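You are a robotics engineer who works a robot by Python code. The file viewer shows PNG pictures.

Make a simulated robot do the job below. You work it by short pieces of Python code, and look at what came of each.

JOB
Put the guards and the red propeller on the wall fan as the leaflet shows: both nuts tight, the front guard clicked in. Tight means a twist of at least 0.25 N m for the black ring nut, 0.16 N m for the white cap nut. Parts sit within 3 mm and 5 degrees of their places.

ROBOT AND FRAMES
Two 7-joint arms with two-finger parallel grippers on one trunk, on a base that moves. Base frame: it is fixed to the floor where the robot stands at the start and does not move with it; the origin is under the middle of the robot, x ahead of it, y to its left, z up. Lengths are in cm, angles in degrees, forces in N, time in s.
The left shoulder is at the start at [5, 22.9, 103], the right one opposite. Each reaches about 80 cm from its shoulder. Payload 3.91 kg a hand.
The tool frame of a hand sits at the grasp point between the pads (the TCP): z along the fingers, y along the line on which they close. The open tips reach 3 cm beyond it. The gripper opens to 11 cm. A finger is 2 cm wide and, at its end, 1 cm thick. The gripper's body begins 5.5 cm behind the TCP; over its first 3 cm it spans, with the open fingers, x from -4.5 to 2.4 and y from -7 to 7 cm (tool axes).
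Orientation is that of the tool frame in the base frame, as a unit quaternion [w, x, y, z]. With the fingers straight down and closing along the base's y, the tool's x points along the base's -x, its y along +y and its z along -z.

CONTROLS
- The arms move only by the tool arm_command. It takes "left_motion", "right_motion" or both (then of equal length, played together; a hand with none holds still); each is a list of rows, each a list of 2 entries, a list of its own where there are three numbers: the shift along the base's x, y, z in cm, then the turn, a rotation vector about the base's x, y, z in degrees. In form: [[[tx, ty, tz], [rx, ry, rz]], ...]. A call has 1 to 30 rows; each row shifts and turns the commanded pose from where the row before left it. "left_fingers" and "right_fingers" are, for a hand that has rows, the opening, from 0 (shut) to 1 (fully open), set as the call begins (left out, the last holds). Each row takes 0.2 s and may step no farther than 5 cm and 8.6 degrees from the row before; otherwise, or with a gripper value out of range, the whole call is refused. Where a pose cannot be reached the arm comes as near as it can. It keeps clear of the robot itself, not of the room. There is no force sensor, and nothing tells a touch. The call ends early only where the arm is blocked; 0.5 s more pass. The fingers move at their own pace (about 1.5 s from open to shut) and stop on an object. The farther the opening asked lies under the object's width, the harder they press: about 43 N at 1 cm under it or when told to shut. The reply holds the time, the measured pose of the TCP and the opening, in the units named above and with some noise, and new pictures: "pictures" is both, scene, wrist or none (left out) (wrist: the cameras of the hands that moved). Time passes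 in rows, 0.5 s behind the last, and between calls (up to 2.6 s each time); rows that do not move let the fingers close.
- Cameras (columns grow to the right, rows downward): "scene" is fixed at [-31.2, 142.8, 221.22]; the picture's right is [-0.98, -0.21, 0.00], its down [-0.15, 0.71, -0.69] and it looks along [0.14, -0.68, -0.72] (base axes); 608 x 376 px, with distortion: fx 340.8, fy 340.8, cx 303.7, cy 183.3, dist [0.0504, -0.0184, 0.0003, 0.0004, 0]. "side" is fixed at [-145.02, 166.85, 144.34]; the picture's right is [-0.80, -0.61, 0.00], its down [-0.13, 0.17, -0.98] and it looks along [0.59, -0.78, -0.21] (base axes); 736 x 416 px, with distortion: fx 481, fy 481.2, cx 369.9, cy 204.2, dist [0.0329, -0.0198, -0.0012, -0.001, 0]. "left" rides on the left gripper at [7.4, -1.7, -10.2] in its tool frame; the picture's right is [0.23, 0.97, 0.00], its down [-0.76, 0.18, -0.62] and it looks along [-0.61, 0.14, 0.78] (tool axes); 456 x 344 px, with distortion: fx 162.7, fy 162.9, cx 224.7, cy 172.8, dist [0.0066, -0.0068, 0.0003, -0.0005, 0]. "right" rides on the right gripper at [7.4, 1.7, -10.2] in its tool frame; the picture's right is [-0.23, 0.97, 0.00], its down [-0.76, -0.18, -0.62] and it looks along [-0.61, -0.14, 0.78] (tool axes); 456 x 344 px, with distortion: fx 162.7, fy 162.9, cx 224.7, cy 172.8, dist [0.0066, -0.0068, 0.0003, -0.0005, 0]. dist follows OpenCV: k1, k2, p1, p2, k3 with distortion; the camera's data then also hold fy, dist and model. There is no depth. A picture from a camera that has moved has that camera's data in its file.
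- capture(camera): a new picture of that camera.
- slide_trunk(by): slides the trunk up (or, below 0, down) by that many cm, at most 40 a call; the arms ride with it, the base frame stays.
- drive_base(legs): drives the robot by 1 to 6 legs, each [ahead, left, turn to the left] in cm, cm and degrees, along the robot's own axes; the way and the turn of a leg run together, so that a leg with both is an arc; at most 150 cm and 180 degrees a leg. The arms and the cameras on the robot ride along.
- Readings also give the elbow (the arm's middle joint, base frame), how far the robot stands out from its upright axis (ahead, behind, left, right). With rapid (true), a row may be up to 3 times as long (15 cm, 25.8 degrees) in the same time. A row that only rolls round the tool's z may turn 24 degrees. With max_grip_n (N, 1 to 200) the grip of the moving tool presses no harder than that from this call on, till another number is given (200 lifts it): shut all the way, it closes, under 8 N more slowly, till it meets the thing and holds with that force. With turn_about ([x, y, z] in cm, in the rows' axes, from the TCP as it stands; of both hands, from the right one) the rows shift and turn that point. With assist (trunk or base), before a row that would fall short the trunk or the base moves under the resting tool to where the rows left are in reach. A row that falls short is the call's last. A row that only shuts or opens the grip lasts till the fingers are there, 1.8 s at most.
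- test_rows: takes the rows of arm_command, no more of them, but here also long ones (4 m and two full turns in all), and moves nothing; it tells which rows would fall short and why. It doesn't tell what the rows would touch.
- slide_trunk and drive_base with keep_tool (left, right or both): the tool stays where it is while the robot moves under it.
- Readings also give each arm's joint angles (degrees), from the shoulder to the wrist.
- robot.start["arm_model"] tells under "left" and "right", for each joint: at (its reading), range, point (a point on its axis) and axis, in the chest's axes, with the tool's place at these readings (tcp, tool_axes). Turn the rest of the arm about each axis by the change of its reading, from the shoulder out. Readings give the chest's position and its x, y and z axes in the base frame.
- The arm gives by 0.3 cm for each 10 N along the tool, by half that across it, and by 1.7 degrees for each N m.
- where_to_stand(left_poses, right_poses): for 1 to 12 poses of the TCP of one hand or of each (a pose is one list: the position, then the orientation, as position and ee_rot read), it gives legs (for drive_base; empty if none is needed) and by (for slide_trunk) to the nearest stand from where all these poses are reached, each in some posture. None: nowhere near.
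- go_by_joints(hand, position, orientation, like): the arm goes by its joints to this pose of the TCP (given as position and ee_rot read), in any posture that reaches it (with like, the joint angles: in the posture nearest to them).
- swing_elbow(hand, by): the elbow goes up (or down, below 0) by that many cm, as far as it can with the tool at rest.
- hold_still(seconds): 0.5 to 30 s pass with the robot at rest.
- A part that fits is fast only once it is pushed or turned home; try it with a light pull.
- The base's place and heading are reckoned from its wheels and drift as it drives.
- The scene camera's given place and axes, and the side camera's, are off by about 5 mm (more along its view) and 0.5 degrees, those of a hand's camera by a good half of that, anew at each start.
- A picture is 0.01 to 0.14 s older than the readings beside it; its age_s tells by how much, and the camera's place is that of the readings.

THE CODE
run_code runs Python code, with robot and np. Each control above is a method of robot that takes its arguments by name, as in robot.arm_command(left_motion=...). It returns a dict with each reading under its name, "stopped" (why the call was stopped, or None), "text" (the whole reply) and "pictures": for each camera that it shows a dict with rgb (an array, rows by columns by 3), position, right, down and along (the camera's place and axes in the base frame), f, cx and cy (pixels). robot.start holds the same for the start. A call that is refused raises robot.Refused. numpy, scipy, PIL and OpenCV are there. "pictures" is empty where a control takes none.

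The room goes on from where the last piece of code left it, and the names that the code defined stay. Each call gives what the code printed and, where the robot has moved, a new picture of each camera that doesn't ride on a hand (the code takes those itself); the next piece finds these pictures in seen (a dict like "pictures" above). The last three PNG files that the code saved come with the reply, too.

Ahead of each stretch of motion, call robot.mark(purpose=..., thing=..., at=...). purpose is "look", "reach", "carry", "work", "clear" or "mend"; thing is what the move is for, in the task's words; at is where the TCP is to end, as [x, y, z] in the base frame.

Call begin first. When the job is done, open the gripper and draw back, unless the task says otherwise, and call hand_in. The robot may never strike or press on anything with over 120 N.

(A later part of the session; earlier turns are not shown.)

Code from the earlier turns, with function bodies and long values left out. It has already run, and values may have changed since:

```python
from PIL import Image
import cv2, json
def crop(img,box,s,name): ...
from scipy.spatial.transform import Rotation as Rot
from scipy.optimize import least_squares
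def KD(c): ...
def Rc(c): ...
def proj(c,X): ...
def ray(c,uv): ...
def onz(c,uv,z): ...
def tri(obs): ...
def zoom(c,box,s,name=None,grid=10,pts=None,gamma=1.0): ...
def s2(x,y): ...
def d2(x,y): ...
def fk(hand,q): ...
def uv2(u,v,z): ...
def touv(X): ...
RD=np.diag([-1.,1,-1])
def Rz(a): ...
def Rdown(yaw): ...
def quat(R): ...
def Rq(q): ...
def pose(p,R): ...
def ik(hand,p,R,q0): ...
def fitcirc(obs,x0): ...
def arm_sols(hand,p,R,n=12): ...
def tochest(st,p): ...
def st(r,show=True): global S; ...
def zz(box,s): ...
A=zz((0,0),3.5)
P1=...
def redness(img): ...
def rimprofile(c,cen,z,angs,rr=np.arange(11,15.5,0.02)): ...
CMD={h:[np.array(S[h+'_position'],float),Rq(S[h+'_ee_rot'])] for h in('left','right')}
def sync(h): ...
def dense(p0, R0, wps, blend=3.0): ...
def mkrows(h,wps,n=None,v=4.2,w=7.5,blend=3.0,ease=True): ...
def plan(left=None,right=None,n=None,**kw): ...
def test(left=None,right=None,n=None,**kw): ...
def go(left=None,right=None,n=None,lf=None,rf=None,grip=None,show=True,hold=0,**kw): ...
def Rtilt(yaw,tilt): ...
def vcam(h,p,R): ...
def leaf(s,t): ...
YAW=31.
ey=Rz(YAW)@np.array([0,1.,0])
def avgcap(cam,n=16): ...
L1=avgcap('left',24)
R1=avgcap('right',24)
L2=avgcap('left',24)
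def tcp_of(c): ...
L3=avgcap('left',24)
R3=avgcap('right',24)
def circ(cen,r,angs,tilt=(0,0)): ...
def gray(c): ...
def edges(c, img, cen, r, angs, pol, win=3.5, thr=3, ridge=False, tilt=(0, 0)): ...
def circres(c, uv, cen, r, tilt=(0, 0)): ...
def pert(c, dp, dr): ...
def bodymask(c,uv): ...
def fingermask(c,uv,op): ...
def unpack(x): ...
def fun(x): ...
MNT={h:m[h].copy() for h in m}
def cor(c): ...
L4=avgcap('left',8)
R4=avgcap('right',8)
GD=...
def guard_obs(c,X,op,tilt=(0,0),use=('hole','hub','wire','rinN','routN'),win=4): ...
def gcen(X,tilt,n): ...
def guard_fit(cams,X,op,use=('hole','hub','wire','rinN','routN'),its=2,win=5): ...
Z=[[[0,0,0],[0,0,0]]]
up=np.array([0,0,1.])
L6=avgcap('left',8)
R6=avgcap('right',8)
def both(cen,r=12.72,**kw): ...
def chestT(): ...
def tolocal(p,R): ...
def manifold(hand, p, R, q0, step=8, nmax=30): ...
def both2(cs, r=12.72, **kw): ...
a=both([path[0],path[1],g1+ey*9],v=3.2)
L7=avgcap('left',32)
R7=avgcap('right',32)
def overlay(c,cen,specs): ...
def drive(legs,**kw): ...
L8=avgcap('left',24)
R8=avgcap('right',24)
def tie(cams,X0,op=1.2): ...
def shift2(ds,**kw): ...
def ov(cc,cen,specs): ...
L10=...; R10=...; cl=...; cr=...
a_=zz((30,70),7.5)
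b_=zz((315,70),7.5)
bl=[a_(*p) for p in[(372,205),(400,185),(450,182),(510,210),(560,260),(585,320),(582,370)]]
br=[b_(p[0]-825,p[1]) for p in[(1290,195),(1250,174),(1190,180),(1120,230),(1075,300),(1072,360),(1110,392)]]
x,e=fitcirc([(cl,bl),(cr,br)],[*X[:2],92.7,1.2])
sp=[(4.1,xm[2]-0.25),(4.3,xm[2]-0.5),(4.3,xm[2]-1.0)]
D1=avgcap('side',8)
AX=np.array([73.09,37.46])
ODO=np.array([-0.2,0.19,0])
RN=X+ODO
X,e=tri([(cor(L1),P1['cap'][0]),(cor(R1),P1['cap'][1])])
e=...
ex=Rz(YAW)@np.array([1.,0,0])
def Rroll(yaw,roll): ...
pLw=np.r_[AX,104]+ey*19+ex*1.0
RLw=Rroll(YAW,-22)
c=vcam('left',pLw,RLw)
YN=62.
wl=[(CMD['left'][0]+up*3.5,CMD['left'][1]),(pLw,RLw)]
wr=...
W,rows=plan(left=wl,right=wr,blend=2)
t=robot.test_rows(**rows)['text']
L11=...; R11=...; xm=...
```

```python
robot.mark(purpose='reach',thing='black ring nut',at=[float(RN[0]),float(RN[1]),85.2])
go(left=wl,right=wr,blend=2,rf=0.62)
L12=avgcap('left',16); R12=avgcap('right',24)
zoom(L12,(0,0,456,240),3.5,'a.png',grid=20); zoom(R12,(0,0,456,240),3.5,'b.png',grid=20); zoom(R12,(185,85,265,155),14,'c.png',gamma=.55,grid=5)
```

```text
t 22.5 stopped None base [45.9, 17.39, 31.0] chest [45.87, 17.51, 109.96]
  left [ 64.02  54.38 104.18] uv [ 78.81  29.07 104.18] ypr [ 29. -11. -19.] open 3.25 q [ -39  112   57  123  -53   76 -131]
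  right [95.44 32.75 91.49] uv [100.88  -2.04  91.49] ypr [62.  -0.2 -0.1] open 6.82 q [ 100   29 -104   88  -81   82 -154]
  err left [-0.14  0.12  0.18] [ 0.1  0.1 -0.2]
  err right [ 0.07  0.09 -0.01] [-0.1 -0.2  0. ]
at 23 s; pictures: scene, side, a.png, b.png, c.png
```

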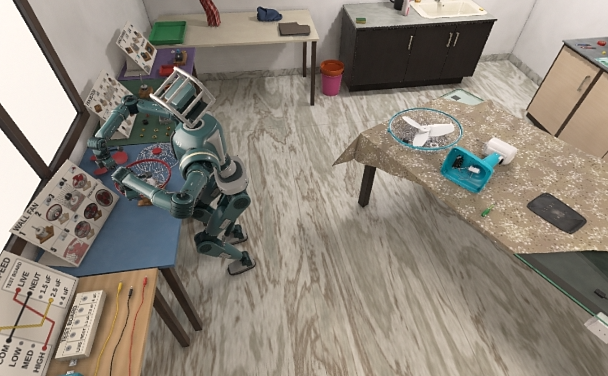

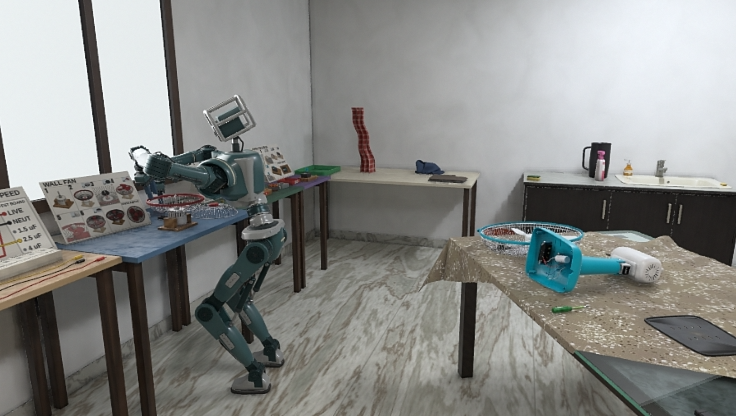

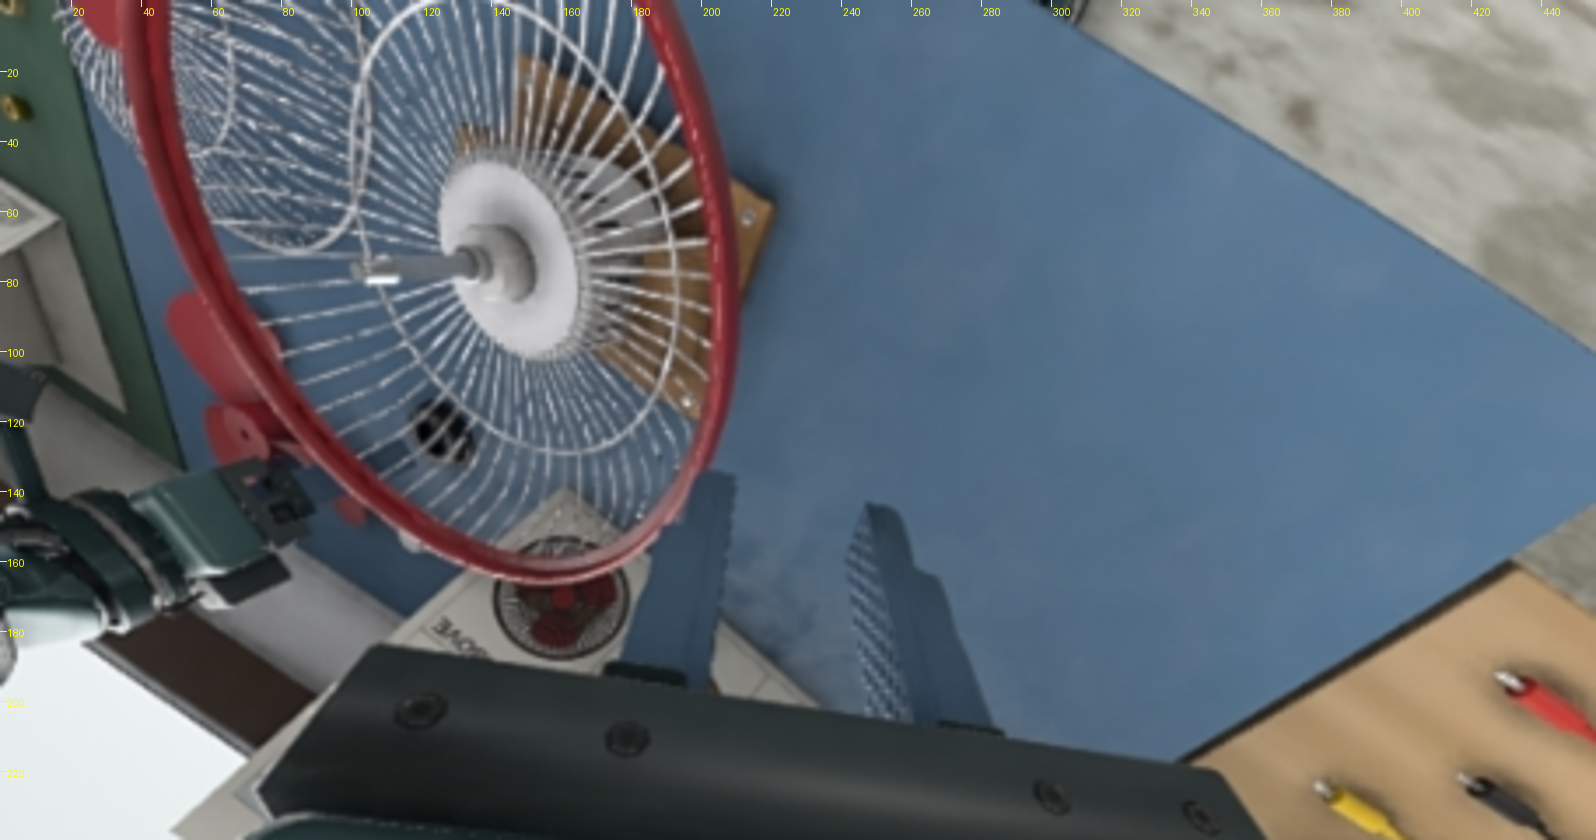

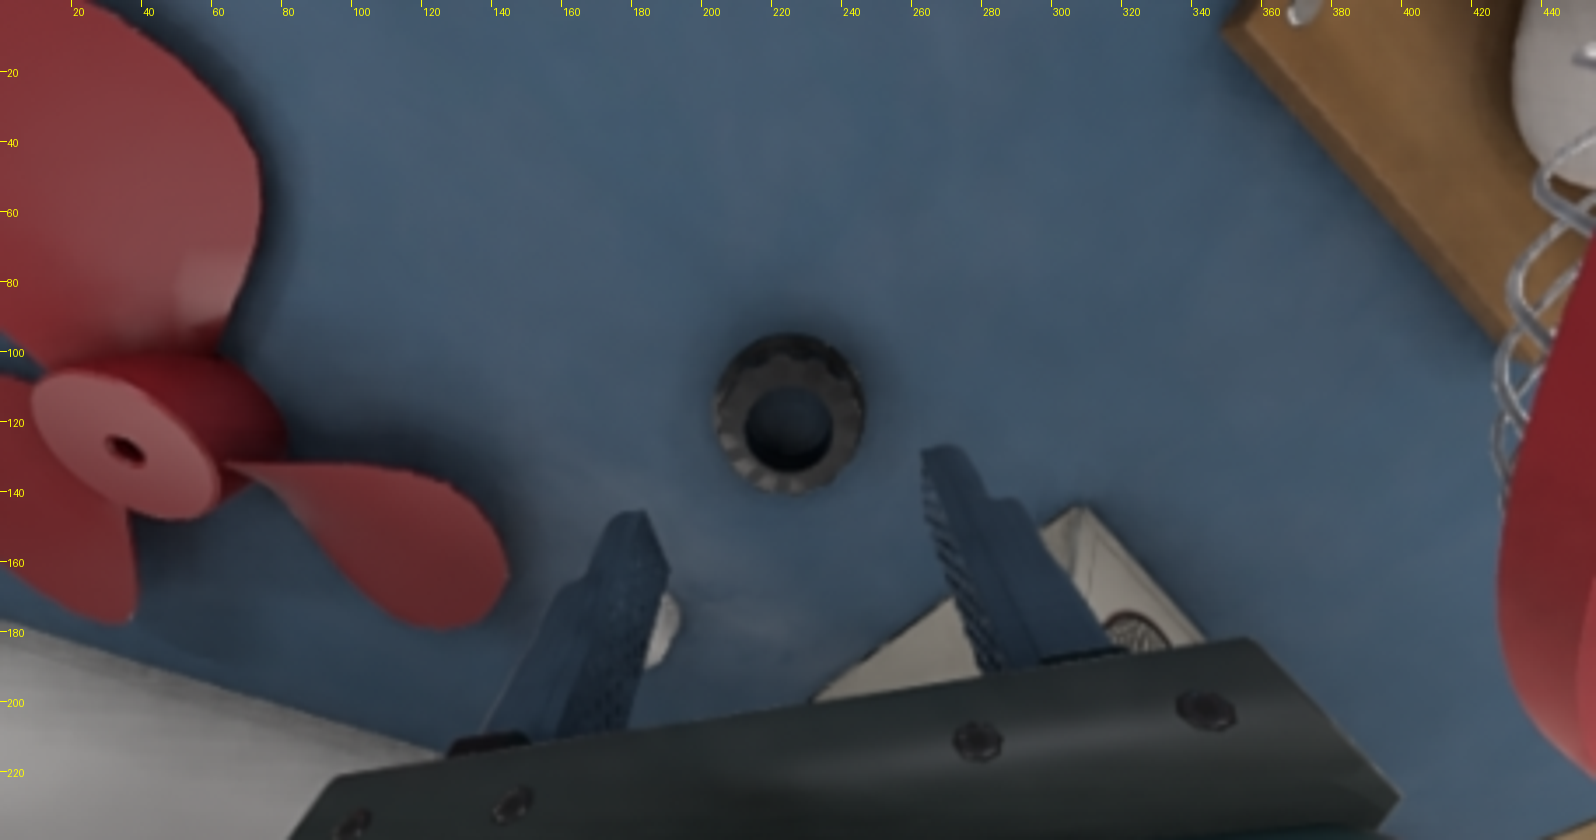

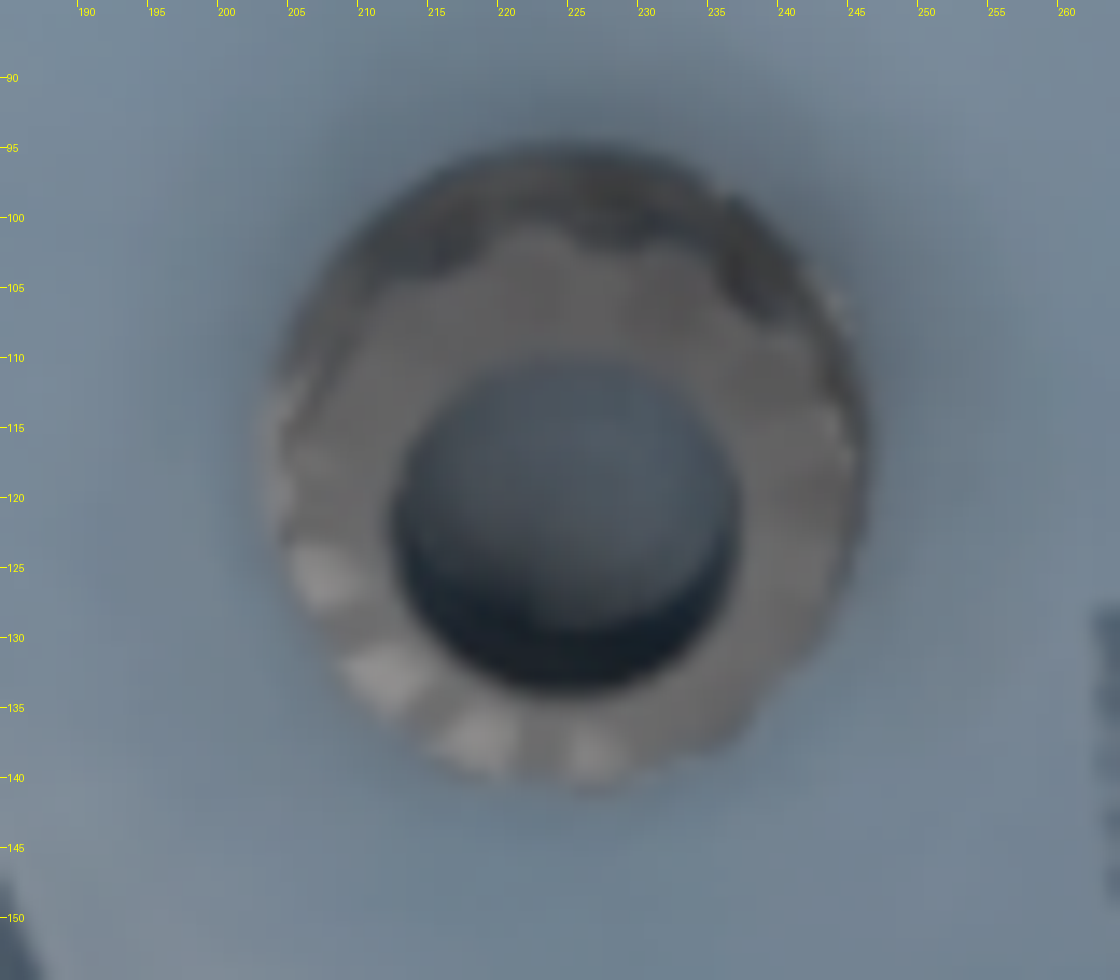

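```python
def old(c):
    cc=dict(cor(c)); cc['position']=cc['position']+ODO; return cc
n_=zz((185,85),14); n3=zz((60,178),16); n6=zz((48,190),16)
h12=[n_(*p) for p in[(390,520),(412,432),(475,375),(565,354),(660,378),(722,440),(743,520),(718,615),(650,682),(565,702),(480,680),(415,615)]]
h3=[n3(*p) for p in[(198,340),(250,308),(340,318),(420,365),(444,408),(400,438),(310,425),(230,385)]]
h6=[n6(p[0]-736,p[1]) for p in[(908,345),(970,315),(1060,326),(1150,375),(1177,415),(1120,443),(1030,432),(945,395)]]
x,e=fitcirc([(cor(R12),h12),(old(R3),h3),(old(R6),h6)],[95.4,32.6,83,1.4]); print('top hole',x.round(2),e); NT=x.copy()
hb=[n_(*p) for p in[(410,540),(470,600),(560,630),(660,600),(712,530)]]
fl=[n_(*p) for p in[(256,420),(300,290),(400,190),(565,145),(720,190),(830,305),(870,440)]]
for nm,uv,zs in(('hole bottom',hb,(81.6,81.8,82)),('flange',fl,(81.7,82.0))):
    for z in zs: print(nm,z,np.linalg.norm(onz(cor(R12),uv,z)[:,:2]-x[:2],axis=1).round(2))
rb=[n_(*p) for p in[(540,225),(690,240),(800,335),(738,745),(600,795),(465,770),(345,675),(290,560)]]
print('ribs',np.linalg.norm(onz(cor(R12),rb,x[2]-.1)[:,:2]-x[:2],axis=1).round(2))
p,R=tcp_of(R12); print('in tool',(R.T@(x[:3]-p)).round(2),p.round(2),CMD['right'][0].round(2))
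# finger check with corrected camera
F=[]
for sy in(-1,1):
    for sx in(-1,1):
        for yy in(6.82/2,6.82/2+1): F+=[p+R@np.array([sx,sy*yy,z]) for z in np.arange(-3,3.01,0.5)]
zoom(R12,(150,115,310,205),10,'a.png',pts=[proj(cor(R12),F),proj(R12,F)],gamma=.6)
```

```text
top hole [95.24 32.63 83.06  1.4 ] 0.10543105037106666
hole bottom 81.6 [1.52 1.45 1.44 1.42 1.37]
hole bottom 81.8 [1.48 1.38 1.35 1.35 1.34]
hole bottom 82 [1.44 1.31 1.26 1.28 1.3 ]
flange 81.7 [2.71 2.7  2.69 2.67 2.64 2.61 2.62]
flange 82.0 [2.69 2.73 2.75 2.74 2.7  2.64 2.6 ]
ribs [2.41 2.48 2.42 2.42 2.41 2.33 2.28 2.31]
in tool [0.11 0.24 8.35] [95.49 32.62 91.41] [95.37 32.66 91.5 ]
at 23 s; pictures: a.png
```

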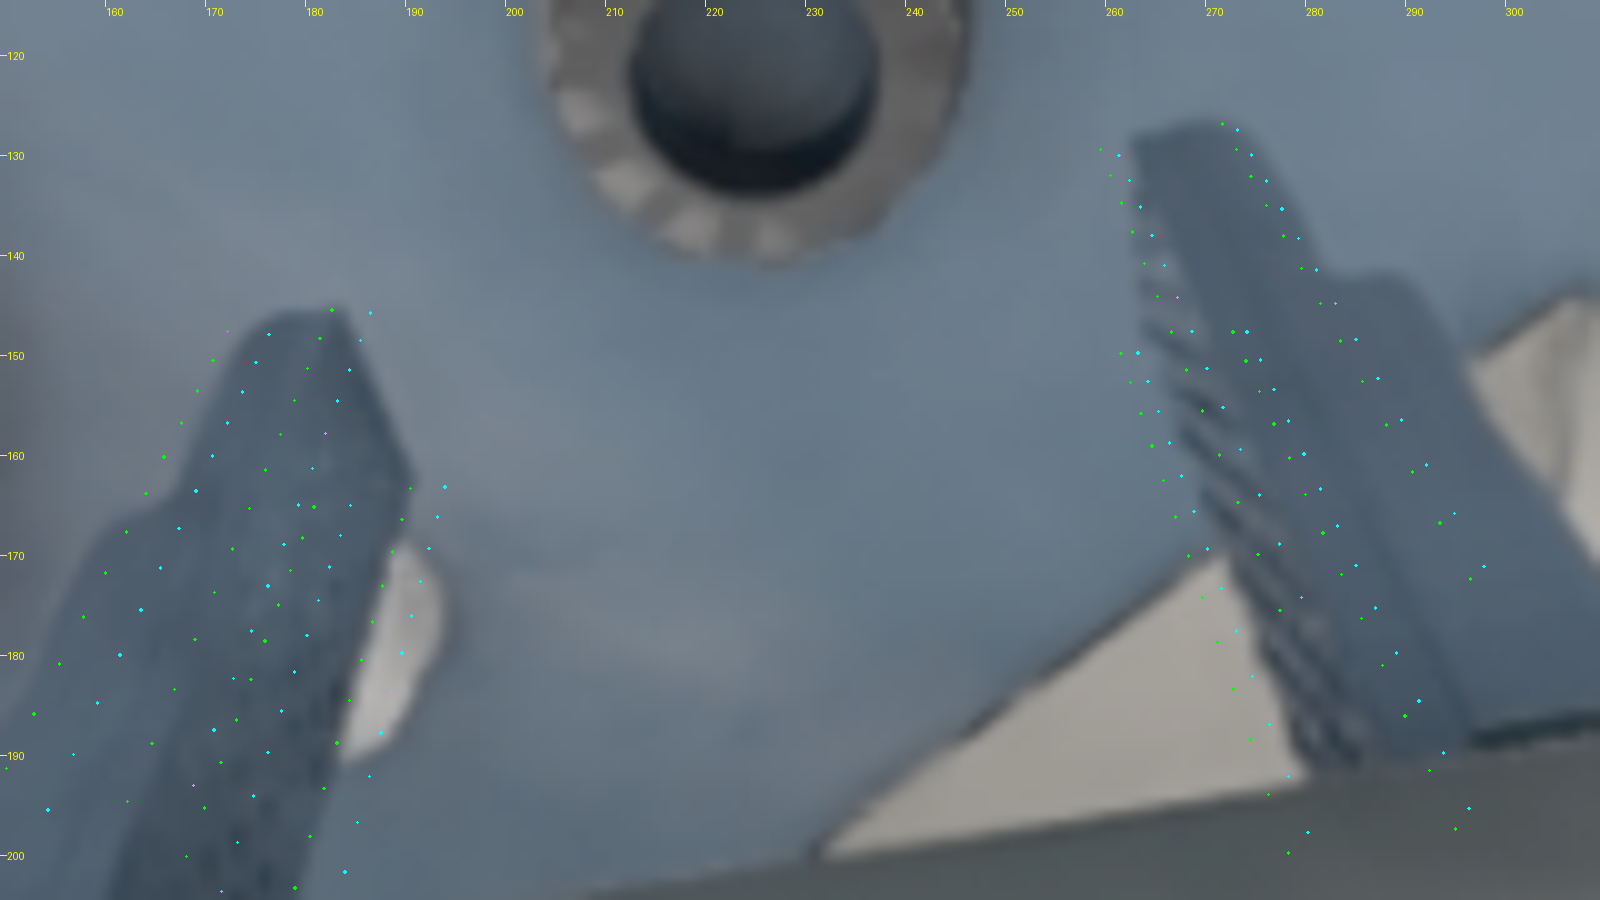

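```python
pN=np.array([95.25,32.58,85.3])
go(right=[(pN,Rdown(YN))],v=2.5)
R13=avgcap('right',16)
st(robot.arm_command(right_motion=Z,right_fingers=0,max_grip_n=20))
R14=avgcap('right',16)
Image.fromarray(np.hstack([np.array(zoom(c,(170,105,290,205),7,gamma=.55)) for c in(R13,R14)])).save('a.png')
```

```text
t 23.8 stopped None base [45.9, 17.39, 31.0] chest [45.9, 17.54, 109.85]
  left [ 64.02  54.35 104.15] uv [ 78.8   29.04 104.15] ypr [ 29.1 -10.8 -18.8] open 3.25 q [ -39  112   57  123  -53   76 -131]
  right [95.09 32.94 85.21] uv [100.62  -1.74  85.21] ypr [62.  -0.2 -0.1] open 6.82 q [  95   28 -108   88  -85   75 -152]
  err right [-0.16  0.36 -0.09] [-0.1 -0.2  0. ]
t 25.5 stopped None base [45.9, 17.39, 31.0] chest [45.88, 17.53, 109.85]
  left [ 64.01  54.35 104.14] uv [ 78.79  29.04 104.14] ypr [ 29.1 -10.8 -18.8] open 3.25 q [ -39  112   57  123  -53   76 -131]
  right [95.13 32.8  85.33] uv [100.61  -1.89  85.33] ypr [62.  -0.1  0.1] open 4.48 q [  95   28 -108   88  -85   75 -153]
at 26 s; pictures: scene, side, a.png
```

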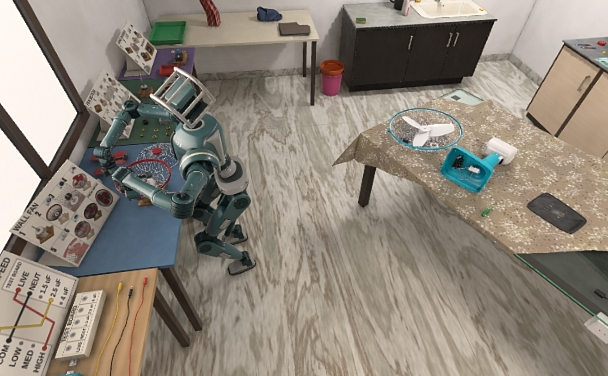

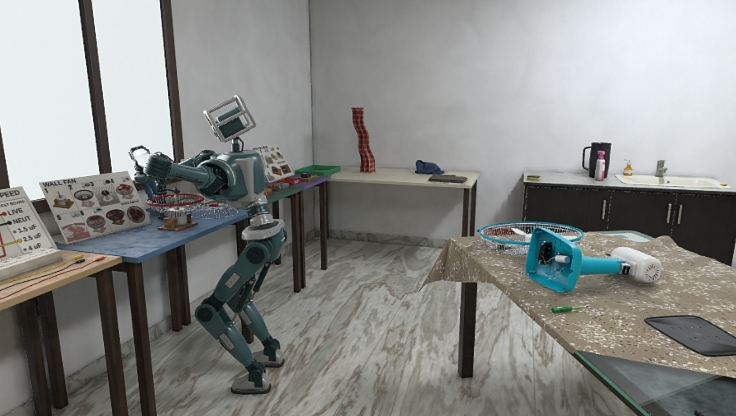

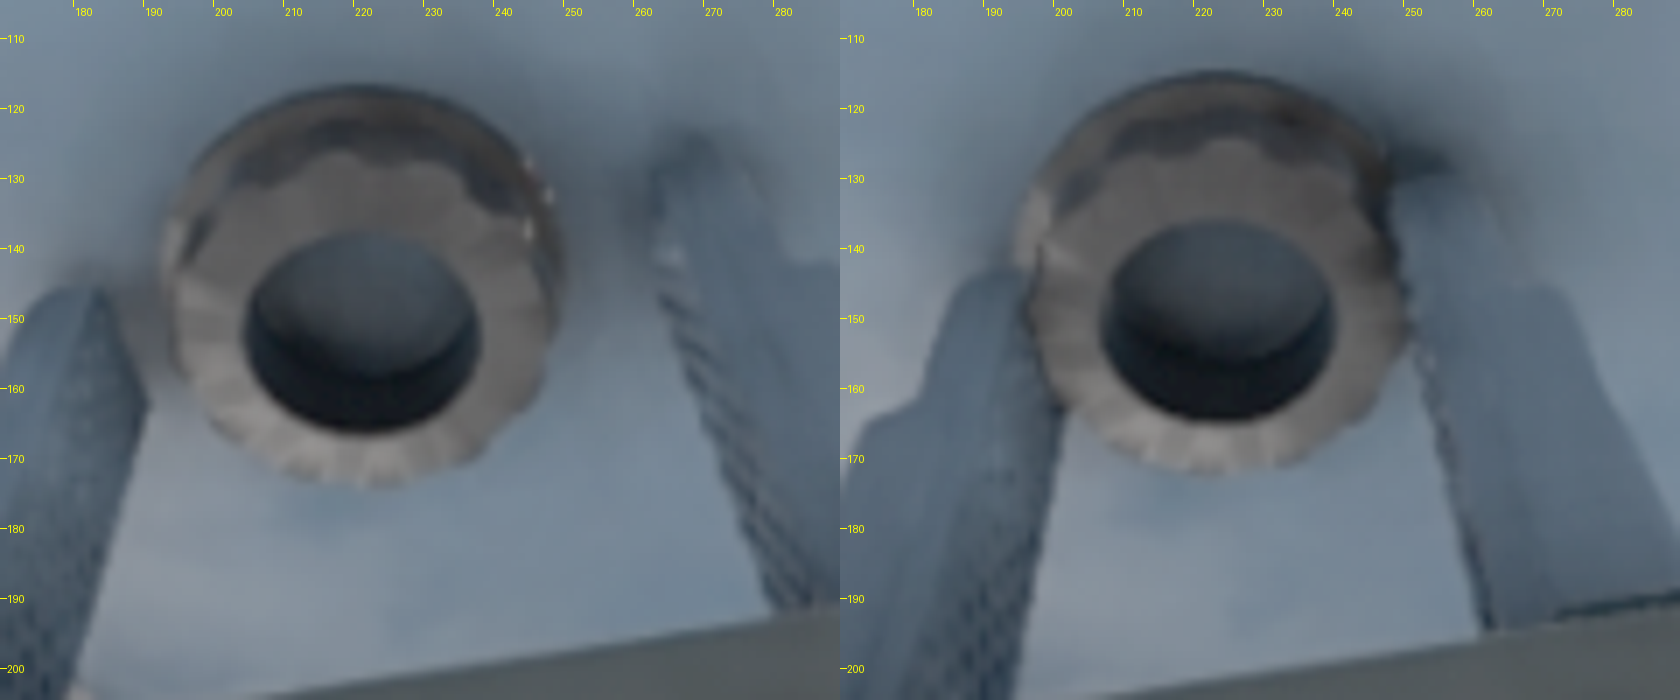

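```python
def intool(c,pts,r,x0):
    # level circle of known radius seen by c, returned in the tool frame
    cc=cor(c); p,R=tcp_of(c)
    s=least_squares(lambda x:circres(cc,np.array(pts),x,r),p+R@np.array(x0)); return R.T@(s.x-p),s.x,np.std(s.fun)
q_=zz((170,105),7)
h14=[q_(p[0]-840,p[1]) for p in[(1101,325),(1120,268),(1165,232),(1222,219),(1285,237),(1322,275),(1336,322),(1315,378),(1270,413),(1220,423),(1160,408),(1118,372)]]
h13=[q_(*p) for p in[(245,335),(265,280),(310,242),(365,229),(428,247),(468,287),(481,335),(460,390),(415,425),(365,435),(305,420),(262,383)]]
print(intool(R13,h13,1.4,[0,0,2.2])); print(intool(R14,h14,1.4,[0,0,2.2]))
Y0=110.
wr=[(pN+up*8,Rdown(YN)),(np.array([pN[0]-2.5,pN[1]+0.5,103.2]),Rdown(YN+5)),(np.r_[AX,103.2],Rdown(Y0))]
W,rows=plan(right=wr,blend=2.5); t=robot.test_rows(**rows)['text']; print(t)
if t.startswith('every row'):
    robot.mark(purpose='carry',thing='black ring nut',at=[float(AX[0]),float(AX[1]),96.2])
    go(right=wr,blend=2.5)
    R15=avgcap('right',24); L15=avgcap('left',24)
    zoom(R15,(0,0,456,240),3.5,'a.png',grid=20); zoom(L15,(40,20,200,130),9,'b.png'); zoom(R15,(180,85,270,180),11,'c.png',gamma=.7,grid=5)
```

```text
(array([ 0.22707353, -0.01468181,  1.75767225]), array([94.953447  , 32.65809488, 83.43238894]), np.float64(0.17241642359134998))
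(array([0.2351266 , 0.16966645, 1.93482897]), array([94.96718225, 32.57011054, 83.45966674]), np.float64(0.10115110038908028))
every row is in reach
t 28.4 stopped None base [45.9, 17.39, 31.0] chest [45.97, 17.43, 110.02]
  left [ 64.03  54.35 104.14] uv [ 78.81  29.04 104.14] ypr [ 29.1 -10.8 -18.8] open 3.25 q [ -39  112   56  123  -54   76 -131]
  right [ 72.96  37.88 103.21] uv [ 81.53  10.5  103.21] ypr [ 1.098e+02 -1.000e-01  3.000e-01] open 4.48 q [ 112   10  -88  104  -68   90 -165]
  err right [-0.13  0.42  0.01] [ 0.3 -0.1 -0.2]
at 28 s; pictures: scene, side, a.png, b.png, c.png
```

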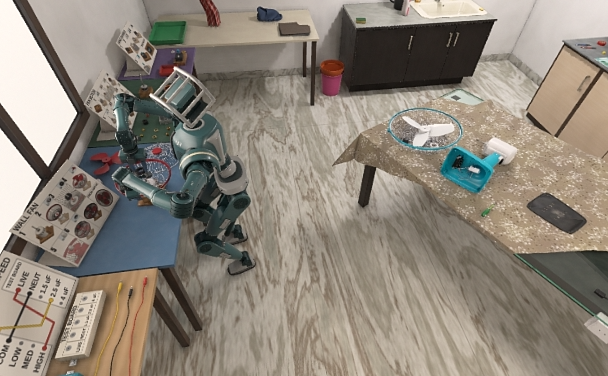

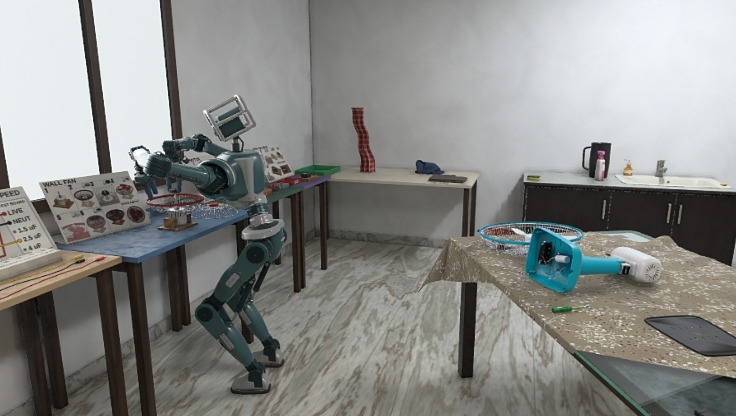

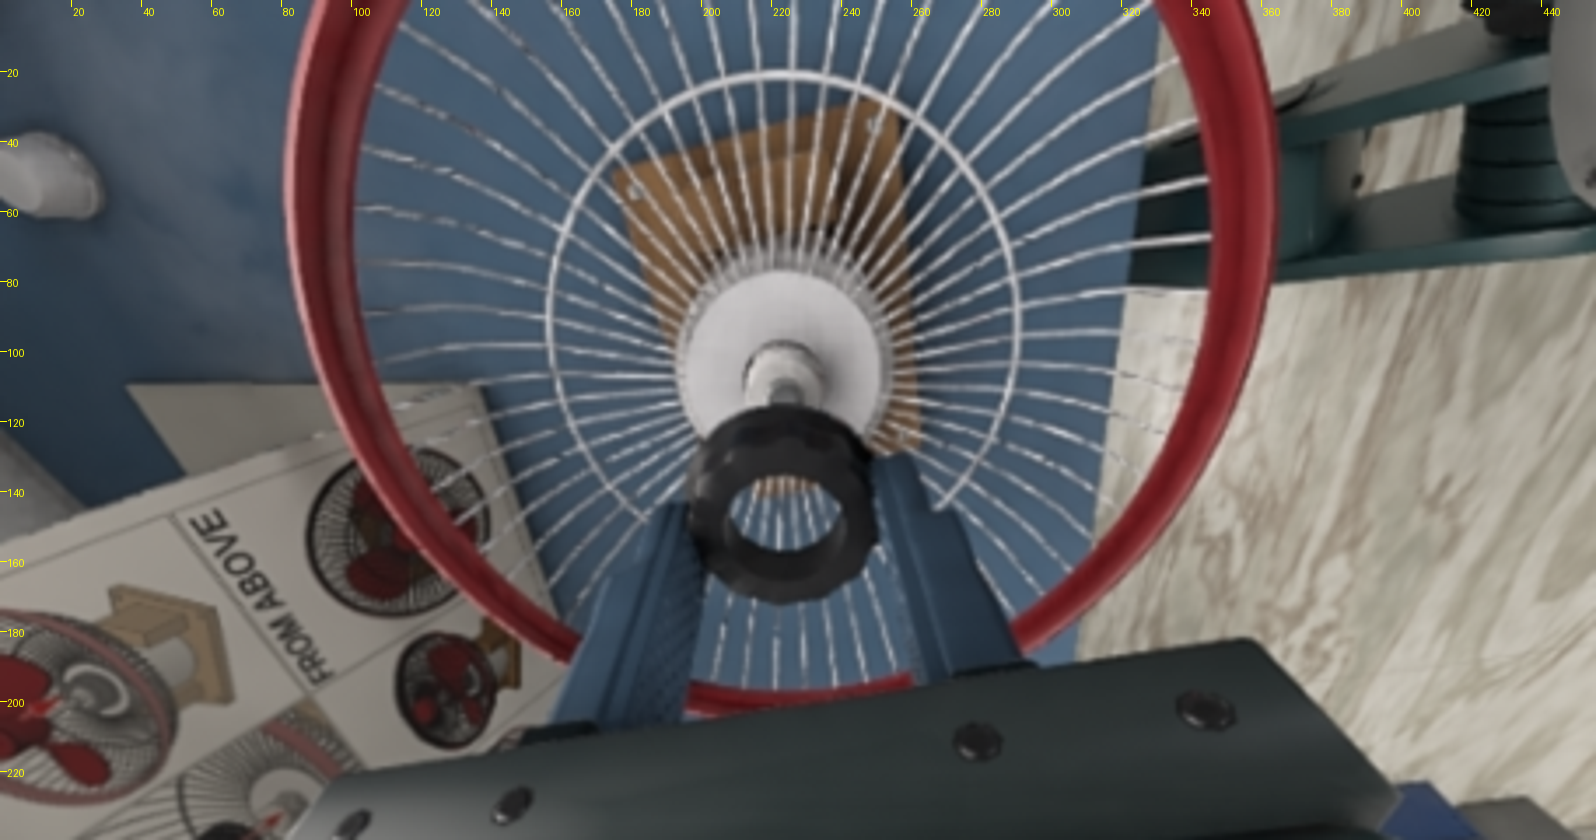

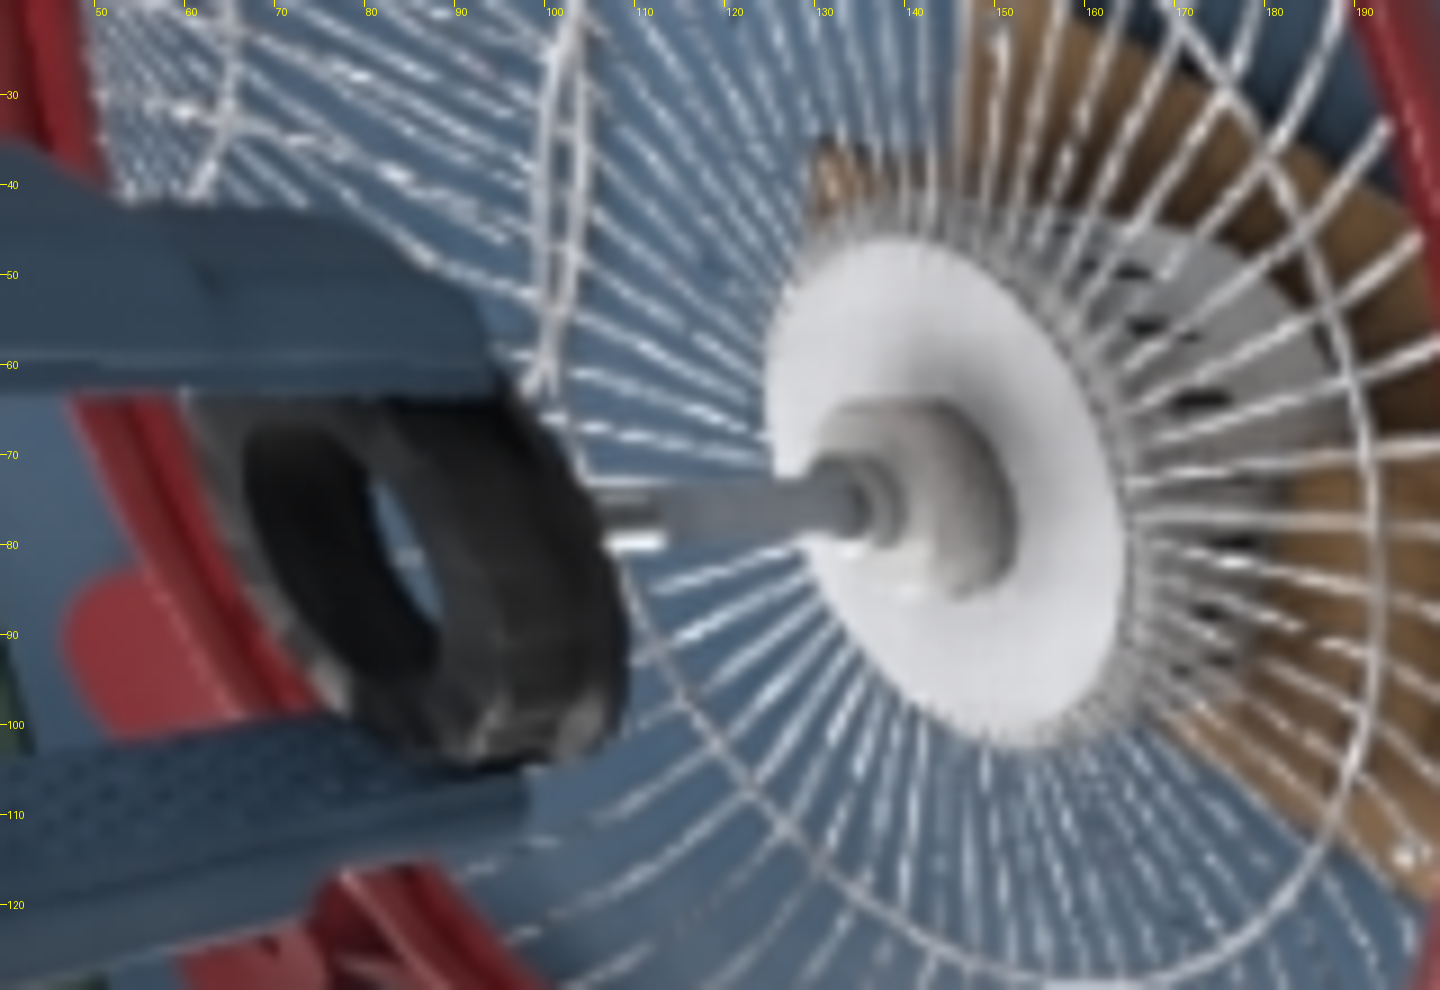

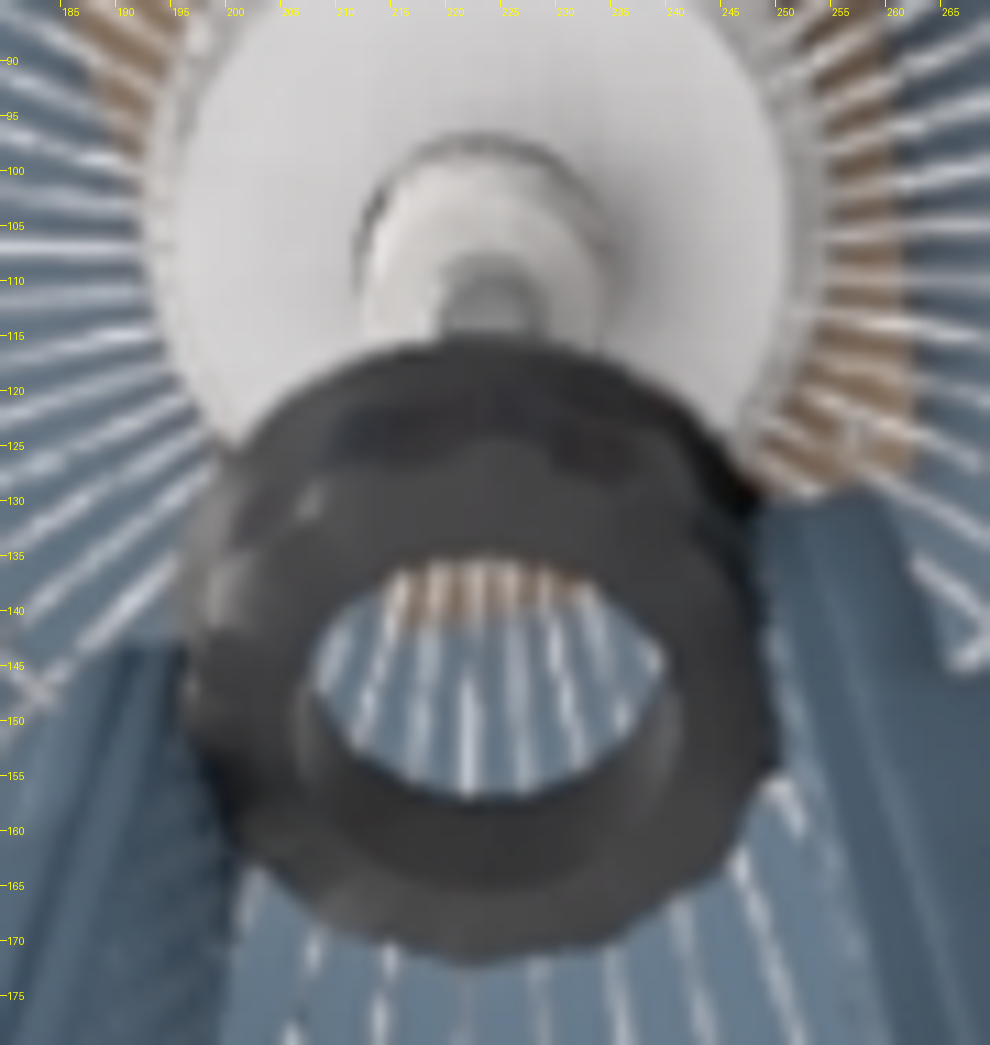

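```python
GROUPS={'table':([(L1,11),(R1,11),(L2,3.3),(L3,3.3),(R3,3.3),(L4,3.3),(R4,3.3)],[62.94,65.74,81.9]),
 'h6':([(L6,1.2),(R6,1.2)],[62.87,65.88,85.87]),'h7':([(L7,1.2),(R7,1.2)],[68.8,45.03,99.17]),'h8':([(L8,1.2),(R8,1.2)],[73.1,37.84,99.26]),
 'motor':([(L11,3.3),(R11,3.3),(L12,3.3),(R15,4.5)],[73.12,37.53,91.03])}
def nutmask(c,uv,rad=3.1,z0=1.8,z1=3.9):
    p,R=tcp_of(c); F=[p+R@np.array([rad*np.cos(a),rad*np.sin(a),z]) for a in np.arange(0,6.3,.3) for z in(z0,z1)]
    hull=cv2.convexHull(proj(c,F).astype(np.float32))
    return np.array([cv2.pointPolygonTest(hull,(float(a),float(b)),False)<0 for a,b in uv],bool)
def gobs(c,op,X0,use):
    x,e,o=guard_fit([c],np.array(X0,float),op,use=use,its=3,win=4)
    out=[]
    for cc,n,uv in o:
        if len(uv):
            r=circres(cc,uv,gcen(x[:3],x[3:],n),GD[n][0],x[3:]); uv=uv[np.abs(r)<1.0]
            if op==4.5 and len(uv): uv=uv[nutmask(c,uv)]
            if len(uv): out.append((n,uv))
    return x,out
VO=[]
for gname,(vs,X0) in GROUPS.items():
    for c,op in vs:
        use=('hole','hub','wire','rin','rout') if gname=='table' or gname[0]=='h' else ('hub','wire','rin','rout')
        if c is L1 or c is R1: use=('hole','hub','rin','rout')
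        x,o=gobs(c,op,X0,use); VO.append((gname,c,o)); print(gname,c['cam'],x[:3].round(2),np.degrees(x[3:]).round(2),[(n,len(u)) for n,u in o])
GN=['hole','hub','wire','rin','rout']
def runBA(VO,extra=None):
    gs=list(dict.fromkeys(v[0] for v in VO)); ng=len(gs)
    def up_(x):
        m={'left':x[:6],'right':x[6:12]}; gd={n:x[12+2*i:14+2*i] for i,n in enumerate(GN)}; o=12+2*len(GN)
        gp={g:x[o+5*i:o+5*i+5] for i,g in enumerate(gs)}; o+=5*ng
        return m,gd,gp,x[o:].reshape(-1,6)
    def f(x):
        m,gd,gp,pv=up_(x); r=[]
        for i,(g,c,o) in enumerate(VO):
            d=m[c['cam']]+pv[i]; cc=pert(c,d[:3],d[3:]); X=gp[g]; t=np.radians(X[3:])
            for n,uv in o: r.append(circres(cc,uv,X[:3]+gd[n][1]*np.array([-t[0],-t[1],1]),gd[n][0],t)/0.6)
        for h in m: r.append(m[h]/np.array([.2,.2,.3,.3,.3,.3]))
        r.append((pv/np.array([.1,.1,.1,.1,.1,.1])).ravel()); r.append([gd['hub'][1]/.001,gd['hole'][1]/.1])
        for g in('table','motor'): r.append(gp[g][3:]/0.1)
        if extra: r.append(extra(m))
        return np.concatenate(r)
    x0=np.r_[MNT['left'],MNT['right'],np.ravel([GD[n] for n in GN]),np.ravel([list(GROUPS[g][1])+[0,0] for g in gs]),np.zeros(6*len(VO))]
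    s=least_squares(f,x0,loss='soft_l1',f_scale=1.5,max_nfev=25); C=np.linalg.inv(s.jac.T@s.jac)
    return up_(s.x),np.sqrt(np.diag(C))[:12]
def fingerc(m):
    # gripped nut lies on the closing midline
    cc=pert(R14,m['right'][:3],m['right'][3:]); p,R=tcp_of(R14); P=onz(cc,h14,p[2]-2.15); P=(P-p)@R
    A_=np.c_[2*P[:,:2],np.ones(len(P))]; sol=np.linalg.lstsq(A_,(P[:,:2]**2).sum(1),rcond=None)[0]
    return [sol[1]/0.04]
import time; t0=time.time()
(m,gd,gp,pv),sd=runBA(VO,fingerc); print(time.time()-t0)
print({k:v.round(2) for k,v in m.items()},sd.round(2)); print({k:v.round(2) for k,v in gd.items()}); print({k:v.round(2) for k,v in gp.items()}); print(pv.std(0).round(2))
```

```text
table left [62.93 65.77 81.74] [ 0.34 -0.21] [('hole', 24), ('hub', 36), ('rin', 36), ('rout', 34)]
table right [63.09 65.7  82.03] [ 0.63 -1.18] [('hole', 24), ('hub', 36), ('rin', 23), ('rout', 23)]
table left [63.02 65.78 81.82] [ 0.13 -0.46] [('hole', 24), ('hub', 36), ('wire', 52), ('rin', 24), ('rout', 23)]
table left [62.91 65.73 81.99] [-0.04 -0.17] [('hole', 24), ('hub', 36), ('wire', 48), ('rin', 16), ('rout', 9)]
table right [62.86 65.7  81.91] [-0.28  0.09] [('hole', 24), ('hub', 36), ('wire', 44), ('rin', 15), ('rout', 9)]
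table left [62.98 65.7  81.94] [0.09 0.03] [('hole', 24), ('hub', 36), ('wire', 33), ('rin', 6), ('rout', 5)]
table right [63.04 65.59 82.  ] [-0.23  0.22] [('hole', 24), ('hub', 36), ('wire', 32), ('rin', 5), ('rout', 5)]
h6 left [62.85 65.94 85.86] [ 0.24 -0.83] [('hole', 24), ('hub', 36), ('wire', 40), ('rin', 7), ('rout', 5)]
h6 right [62.91 65.8  85.87] [ 0.05 -0.26] [('hole', 24), ('hub', 36), ('wire', 40), ('rin', 5), ('rout', 4)]
h7 left [68.82 45.02 99.  ] [1.41 1.06] [('hole', 18), ('hub', 30), ('wire', 33), ('rin', 7), ('rout', 4)]
h7 right [68.9  44.99 99.11] [0.23 0.05] [('hole', 24), ('hub', 36), ('wire', 38), ('rin', 5), ('rout', 2)]
h8 left [73.14 37.84 99.23] [0.3 0. ] [('hole', 24), ('hub', 36), ('wire', 38), ('rin', 7), ('rout', 5)]
h8 right [73.08 37.84 99.26] [0.39 0.05] [('hole', 24), ('hub', 36), ('wire', 38), ('rin', 5), ('rout', 3)]
motor left [73.21 37.59 91.01] [-0.1  -1.06] [('hub', 30), ('wire', 29), ('rin', 5), ('rout', 5)]
motor right [73.17 37.53 91.13] [-0.59 -0.67] [('hub', 30), ('wire', 30), ('rin', 5), ('rout', 4)]
motor left [73.16 37.26 90.88] [-0.2  -0.55] [('hub', 31), ('wire', 46), ('rin', 24), ('rout', 21)]
motor right [73.08 37.35 91.04] [-1.17 -0.15] [('hub', 19), ('wire', 35), ('rin', 33), ('rout', 21)]
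270.6864902973175
{'left': array([-0.43,  0.03, -0.24, -0.  ,  0.31,  0.72]), 'right': array([ 0.17, -0.02,  0.38, -0.03, -0.11, -0.32])} [0.11 0.13 0.17 0.1  0.24 0.33 0.06 0.12 0.16 0.11 0.2  0.25]
{'hole': array([ 1.45, -0.04]), 'hub': array([3.68, 0.  ]), 'wire': array([8.51, 0.08]), 'rin': array([12.54,  4.11]), 'rout': array([13.26,  5.22])}
{'table': array([ 6.300e+01,  6.557e+01,  8.197e+01, -2.000e-02,  2.000e-02]), 'h6': array([62.93, 65.76, 85.91,  0.13, -0.26]), 'h7': array([68.85, 44.9 , 99.11,  0.59,  0.37]), 'h8': array([ 7.316e+01,  3.772e+01,  9.930e+01,  1.200e-01, -2.000e-02]), 'motor': array([73.21, 37.38, 91.08, -0.15, -0.1 ])}
[0.06 0.06 0.04 0.09 0.04 0.03]
at 28 s; pictures: none, as the robot has not moved
```

```python
MNT={h:m[h].copy() for h in m}
for n in GN: GD[n]=tuple(gd[n])
GM=gp['motor'][:3].copy()
def locate(c,op,use=('hub','wire','rin','rout'),mask=None,X0=None):
    # shift the camera so that the rear guard (level, at GM) fits its picture
    x=GM.copy() if X0 is None else np.array(X0,float)
    for it in range(2):
        o=guard_obs(c,x,op,(0,0),use,4 if it==0 else 2)
        o=[(cc,n,uv[mask(c,uv)] if mask and len(uv) else uv) for cc,n,uv in o]
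        s=least_squares(lambda x:np.concatenate([circres(cc,uv,gcen(x,(0,0),n),GD[n][0]) for cc,n,uv in o]),x,loss='soft_l1',f_scale=.3); x=s.x
    cc=dict(cor(c)); cc['position']=cc['position']+GM-x; cc['shift']=GM-x; cc['res']=np.median(abs(s.fun)); return cc
cl=locate(L15,3.3); cr=locate(R15,4.5,mask=nutmask); print(cl['shift'].round(2),cl['res'],cr['shift'].round(2),cr['res'])
l_=zz((40,20),9); r_=zz((180,85),11)
hl=[l_(*p) for p in[(245,470),(258,432),(295,422),(345,450),(440,640),(425,680),(385,688),(325,640),(275,560)]]
hr=[r_(*p) for p in[(296,735),(315,660),(370,595),(430,567),(490,558),(570,574),(630,615),(682,720),(650,820),(580,872),(490,890),(400,872),(330,815)]]
s=least_squares(lambda x:np.r_[circres(cl,np.array(hl),x[:3],x[3]),circres(cr,np.array(hr),x[:3],x[3])],[73,37.5,101,1.42]); print('nut top',s.x.round(2),np.std(s.fun)); NX=s.x
p,R=tcp_of(R15); p=p+cr['shift']; print('tcp',p.round(2),'nut in tool',(R.T@(NX[:3]-p)).round(2))
c10l=locate(L11,3.3); c10r=locate(R11,3.3)
Image.fromarray(np.hstack([np.array(zoom(L11,(25,85,115,150),9,grid=5)),np.array(zoom(R11,(345,85,435,150),9,grid=5))])).save('a.png')
hb=[r_(*p) for p in[(325,715),(400,775),(490,798),(580,772),(655,690)]]
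for z in np.arange(1.2,1.8,.1): print(round(z,1),np.linalg.norm(onz(cr,hb,NX[2]-z)[:,:2]-NX[:2],axis=1).round(2))
```

```text
[0.08 0.2  0.02] 0.23064686907701423 [ 0.02  0.   -0.06] 0.3310513256603826
nut top [ 73.04  37.7  101.27   1.46] 0.4808206268902557
tcp [ 73.02  37.85 103.27] nut in tool [0.16 0.03 2.01]
1.2 [1.47 1.35 1.34 1.33 1.42]
1.3 [1.5  1.4  1.41 1.39 1.44]
1.4 [1.54 1.46 1.47 1.44 1.46]
1.5 [1.57 1.52 1.54 1.5  1.48]
1.6 [1.61 1.58 1.61 1.55 1.51]
1.7 [1.65 1.64 1.67 1.61 1.54]
1.8 [1.69 1.7  1.74 1.67 1.57]
at 28 s; pictures: a.png
```

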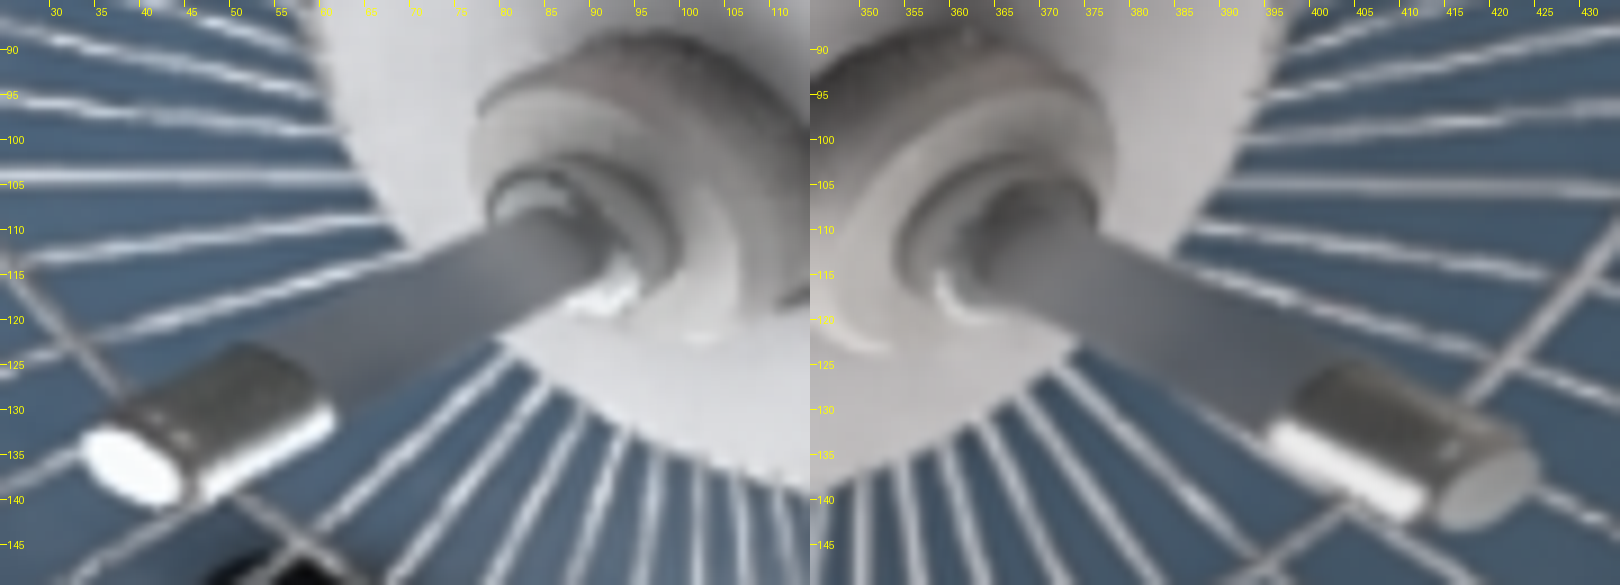

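```python
X,e=tri([(c10l,(39.0,136.4)),(c10r,(419.9,138.7))]); print('shaft',X.round(2),e); SH=X.copy(); AX=X[:2].copy()
d=np.r_[AX-NX[:2],0]; print(d)
def mv(h,ds,**kw): return go(**{h:[(CMD[h][0]+np.array(x),CMD[h][1]) for x in ds]},**kw)
mv('right',[d+[0,0,-1.2],d+[0,0,-6.6]],v=2.0,blend=0.5)
R16=avgcap('right',24); L16=avgcap('left',24)
cl=locate(L16,3.3); cr=locate(R16,4.5,use=('wire','rin','rout'),mask=nutmask); print(cl['shift'].round(2),cl['res'],cr['shift'].round(2),cr['res'])
zt=NX[2]-6.6
sp=[(0.36,SH[2]),(1.46,zt),(1.3,92.75),(2.67,zt-1.4)]
Image.fromarray(np.hstack([np.array(zoom(L16,(90,45,165,110),11,grid=5,gamma=.7,pts=ov(cl,AX,sp))),np.array(zoom(R16,(188,110,262,200),8,grid=5,gamma=.7,pts=ov(cr,AX,sp)))[:715]])).save('a.png')
```

```text
shaft [73.15 37.34 98.27] [array([ 0. , -0.3]), array([0. , 0.3])]
[ 0.1052349  -0.35149362  0.        ]
t 29.8 stopped None base [45.9, 17.39, 31.0] chest [45.97, 17.43, 110.06]
  left [ 64.02  54.35 104.14] uv [ 78.8   29.04 104.14] ypr [ 29.1 -10.8 -18.8] open 3.25 q [ -39  112   56  123  -54   76 -131]
  right [73.19 37.49 96.45] uv [81.62 10.05 96.45] ypr [ 1.098e+02 -3.000e-01  1.000e-01] open 4.48 q [ 106   11  -95  108  -76   84 -163]
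  err right [-0.01  0.38 -0.15] [ 0.1 -0.3 -0.2]
[0.08 0.21 0.05] 0.23612691556180176 [-0.06  0.07  0.05] 0.2864596061295738
at 30 s; pictures: scene, side, a.png
```

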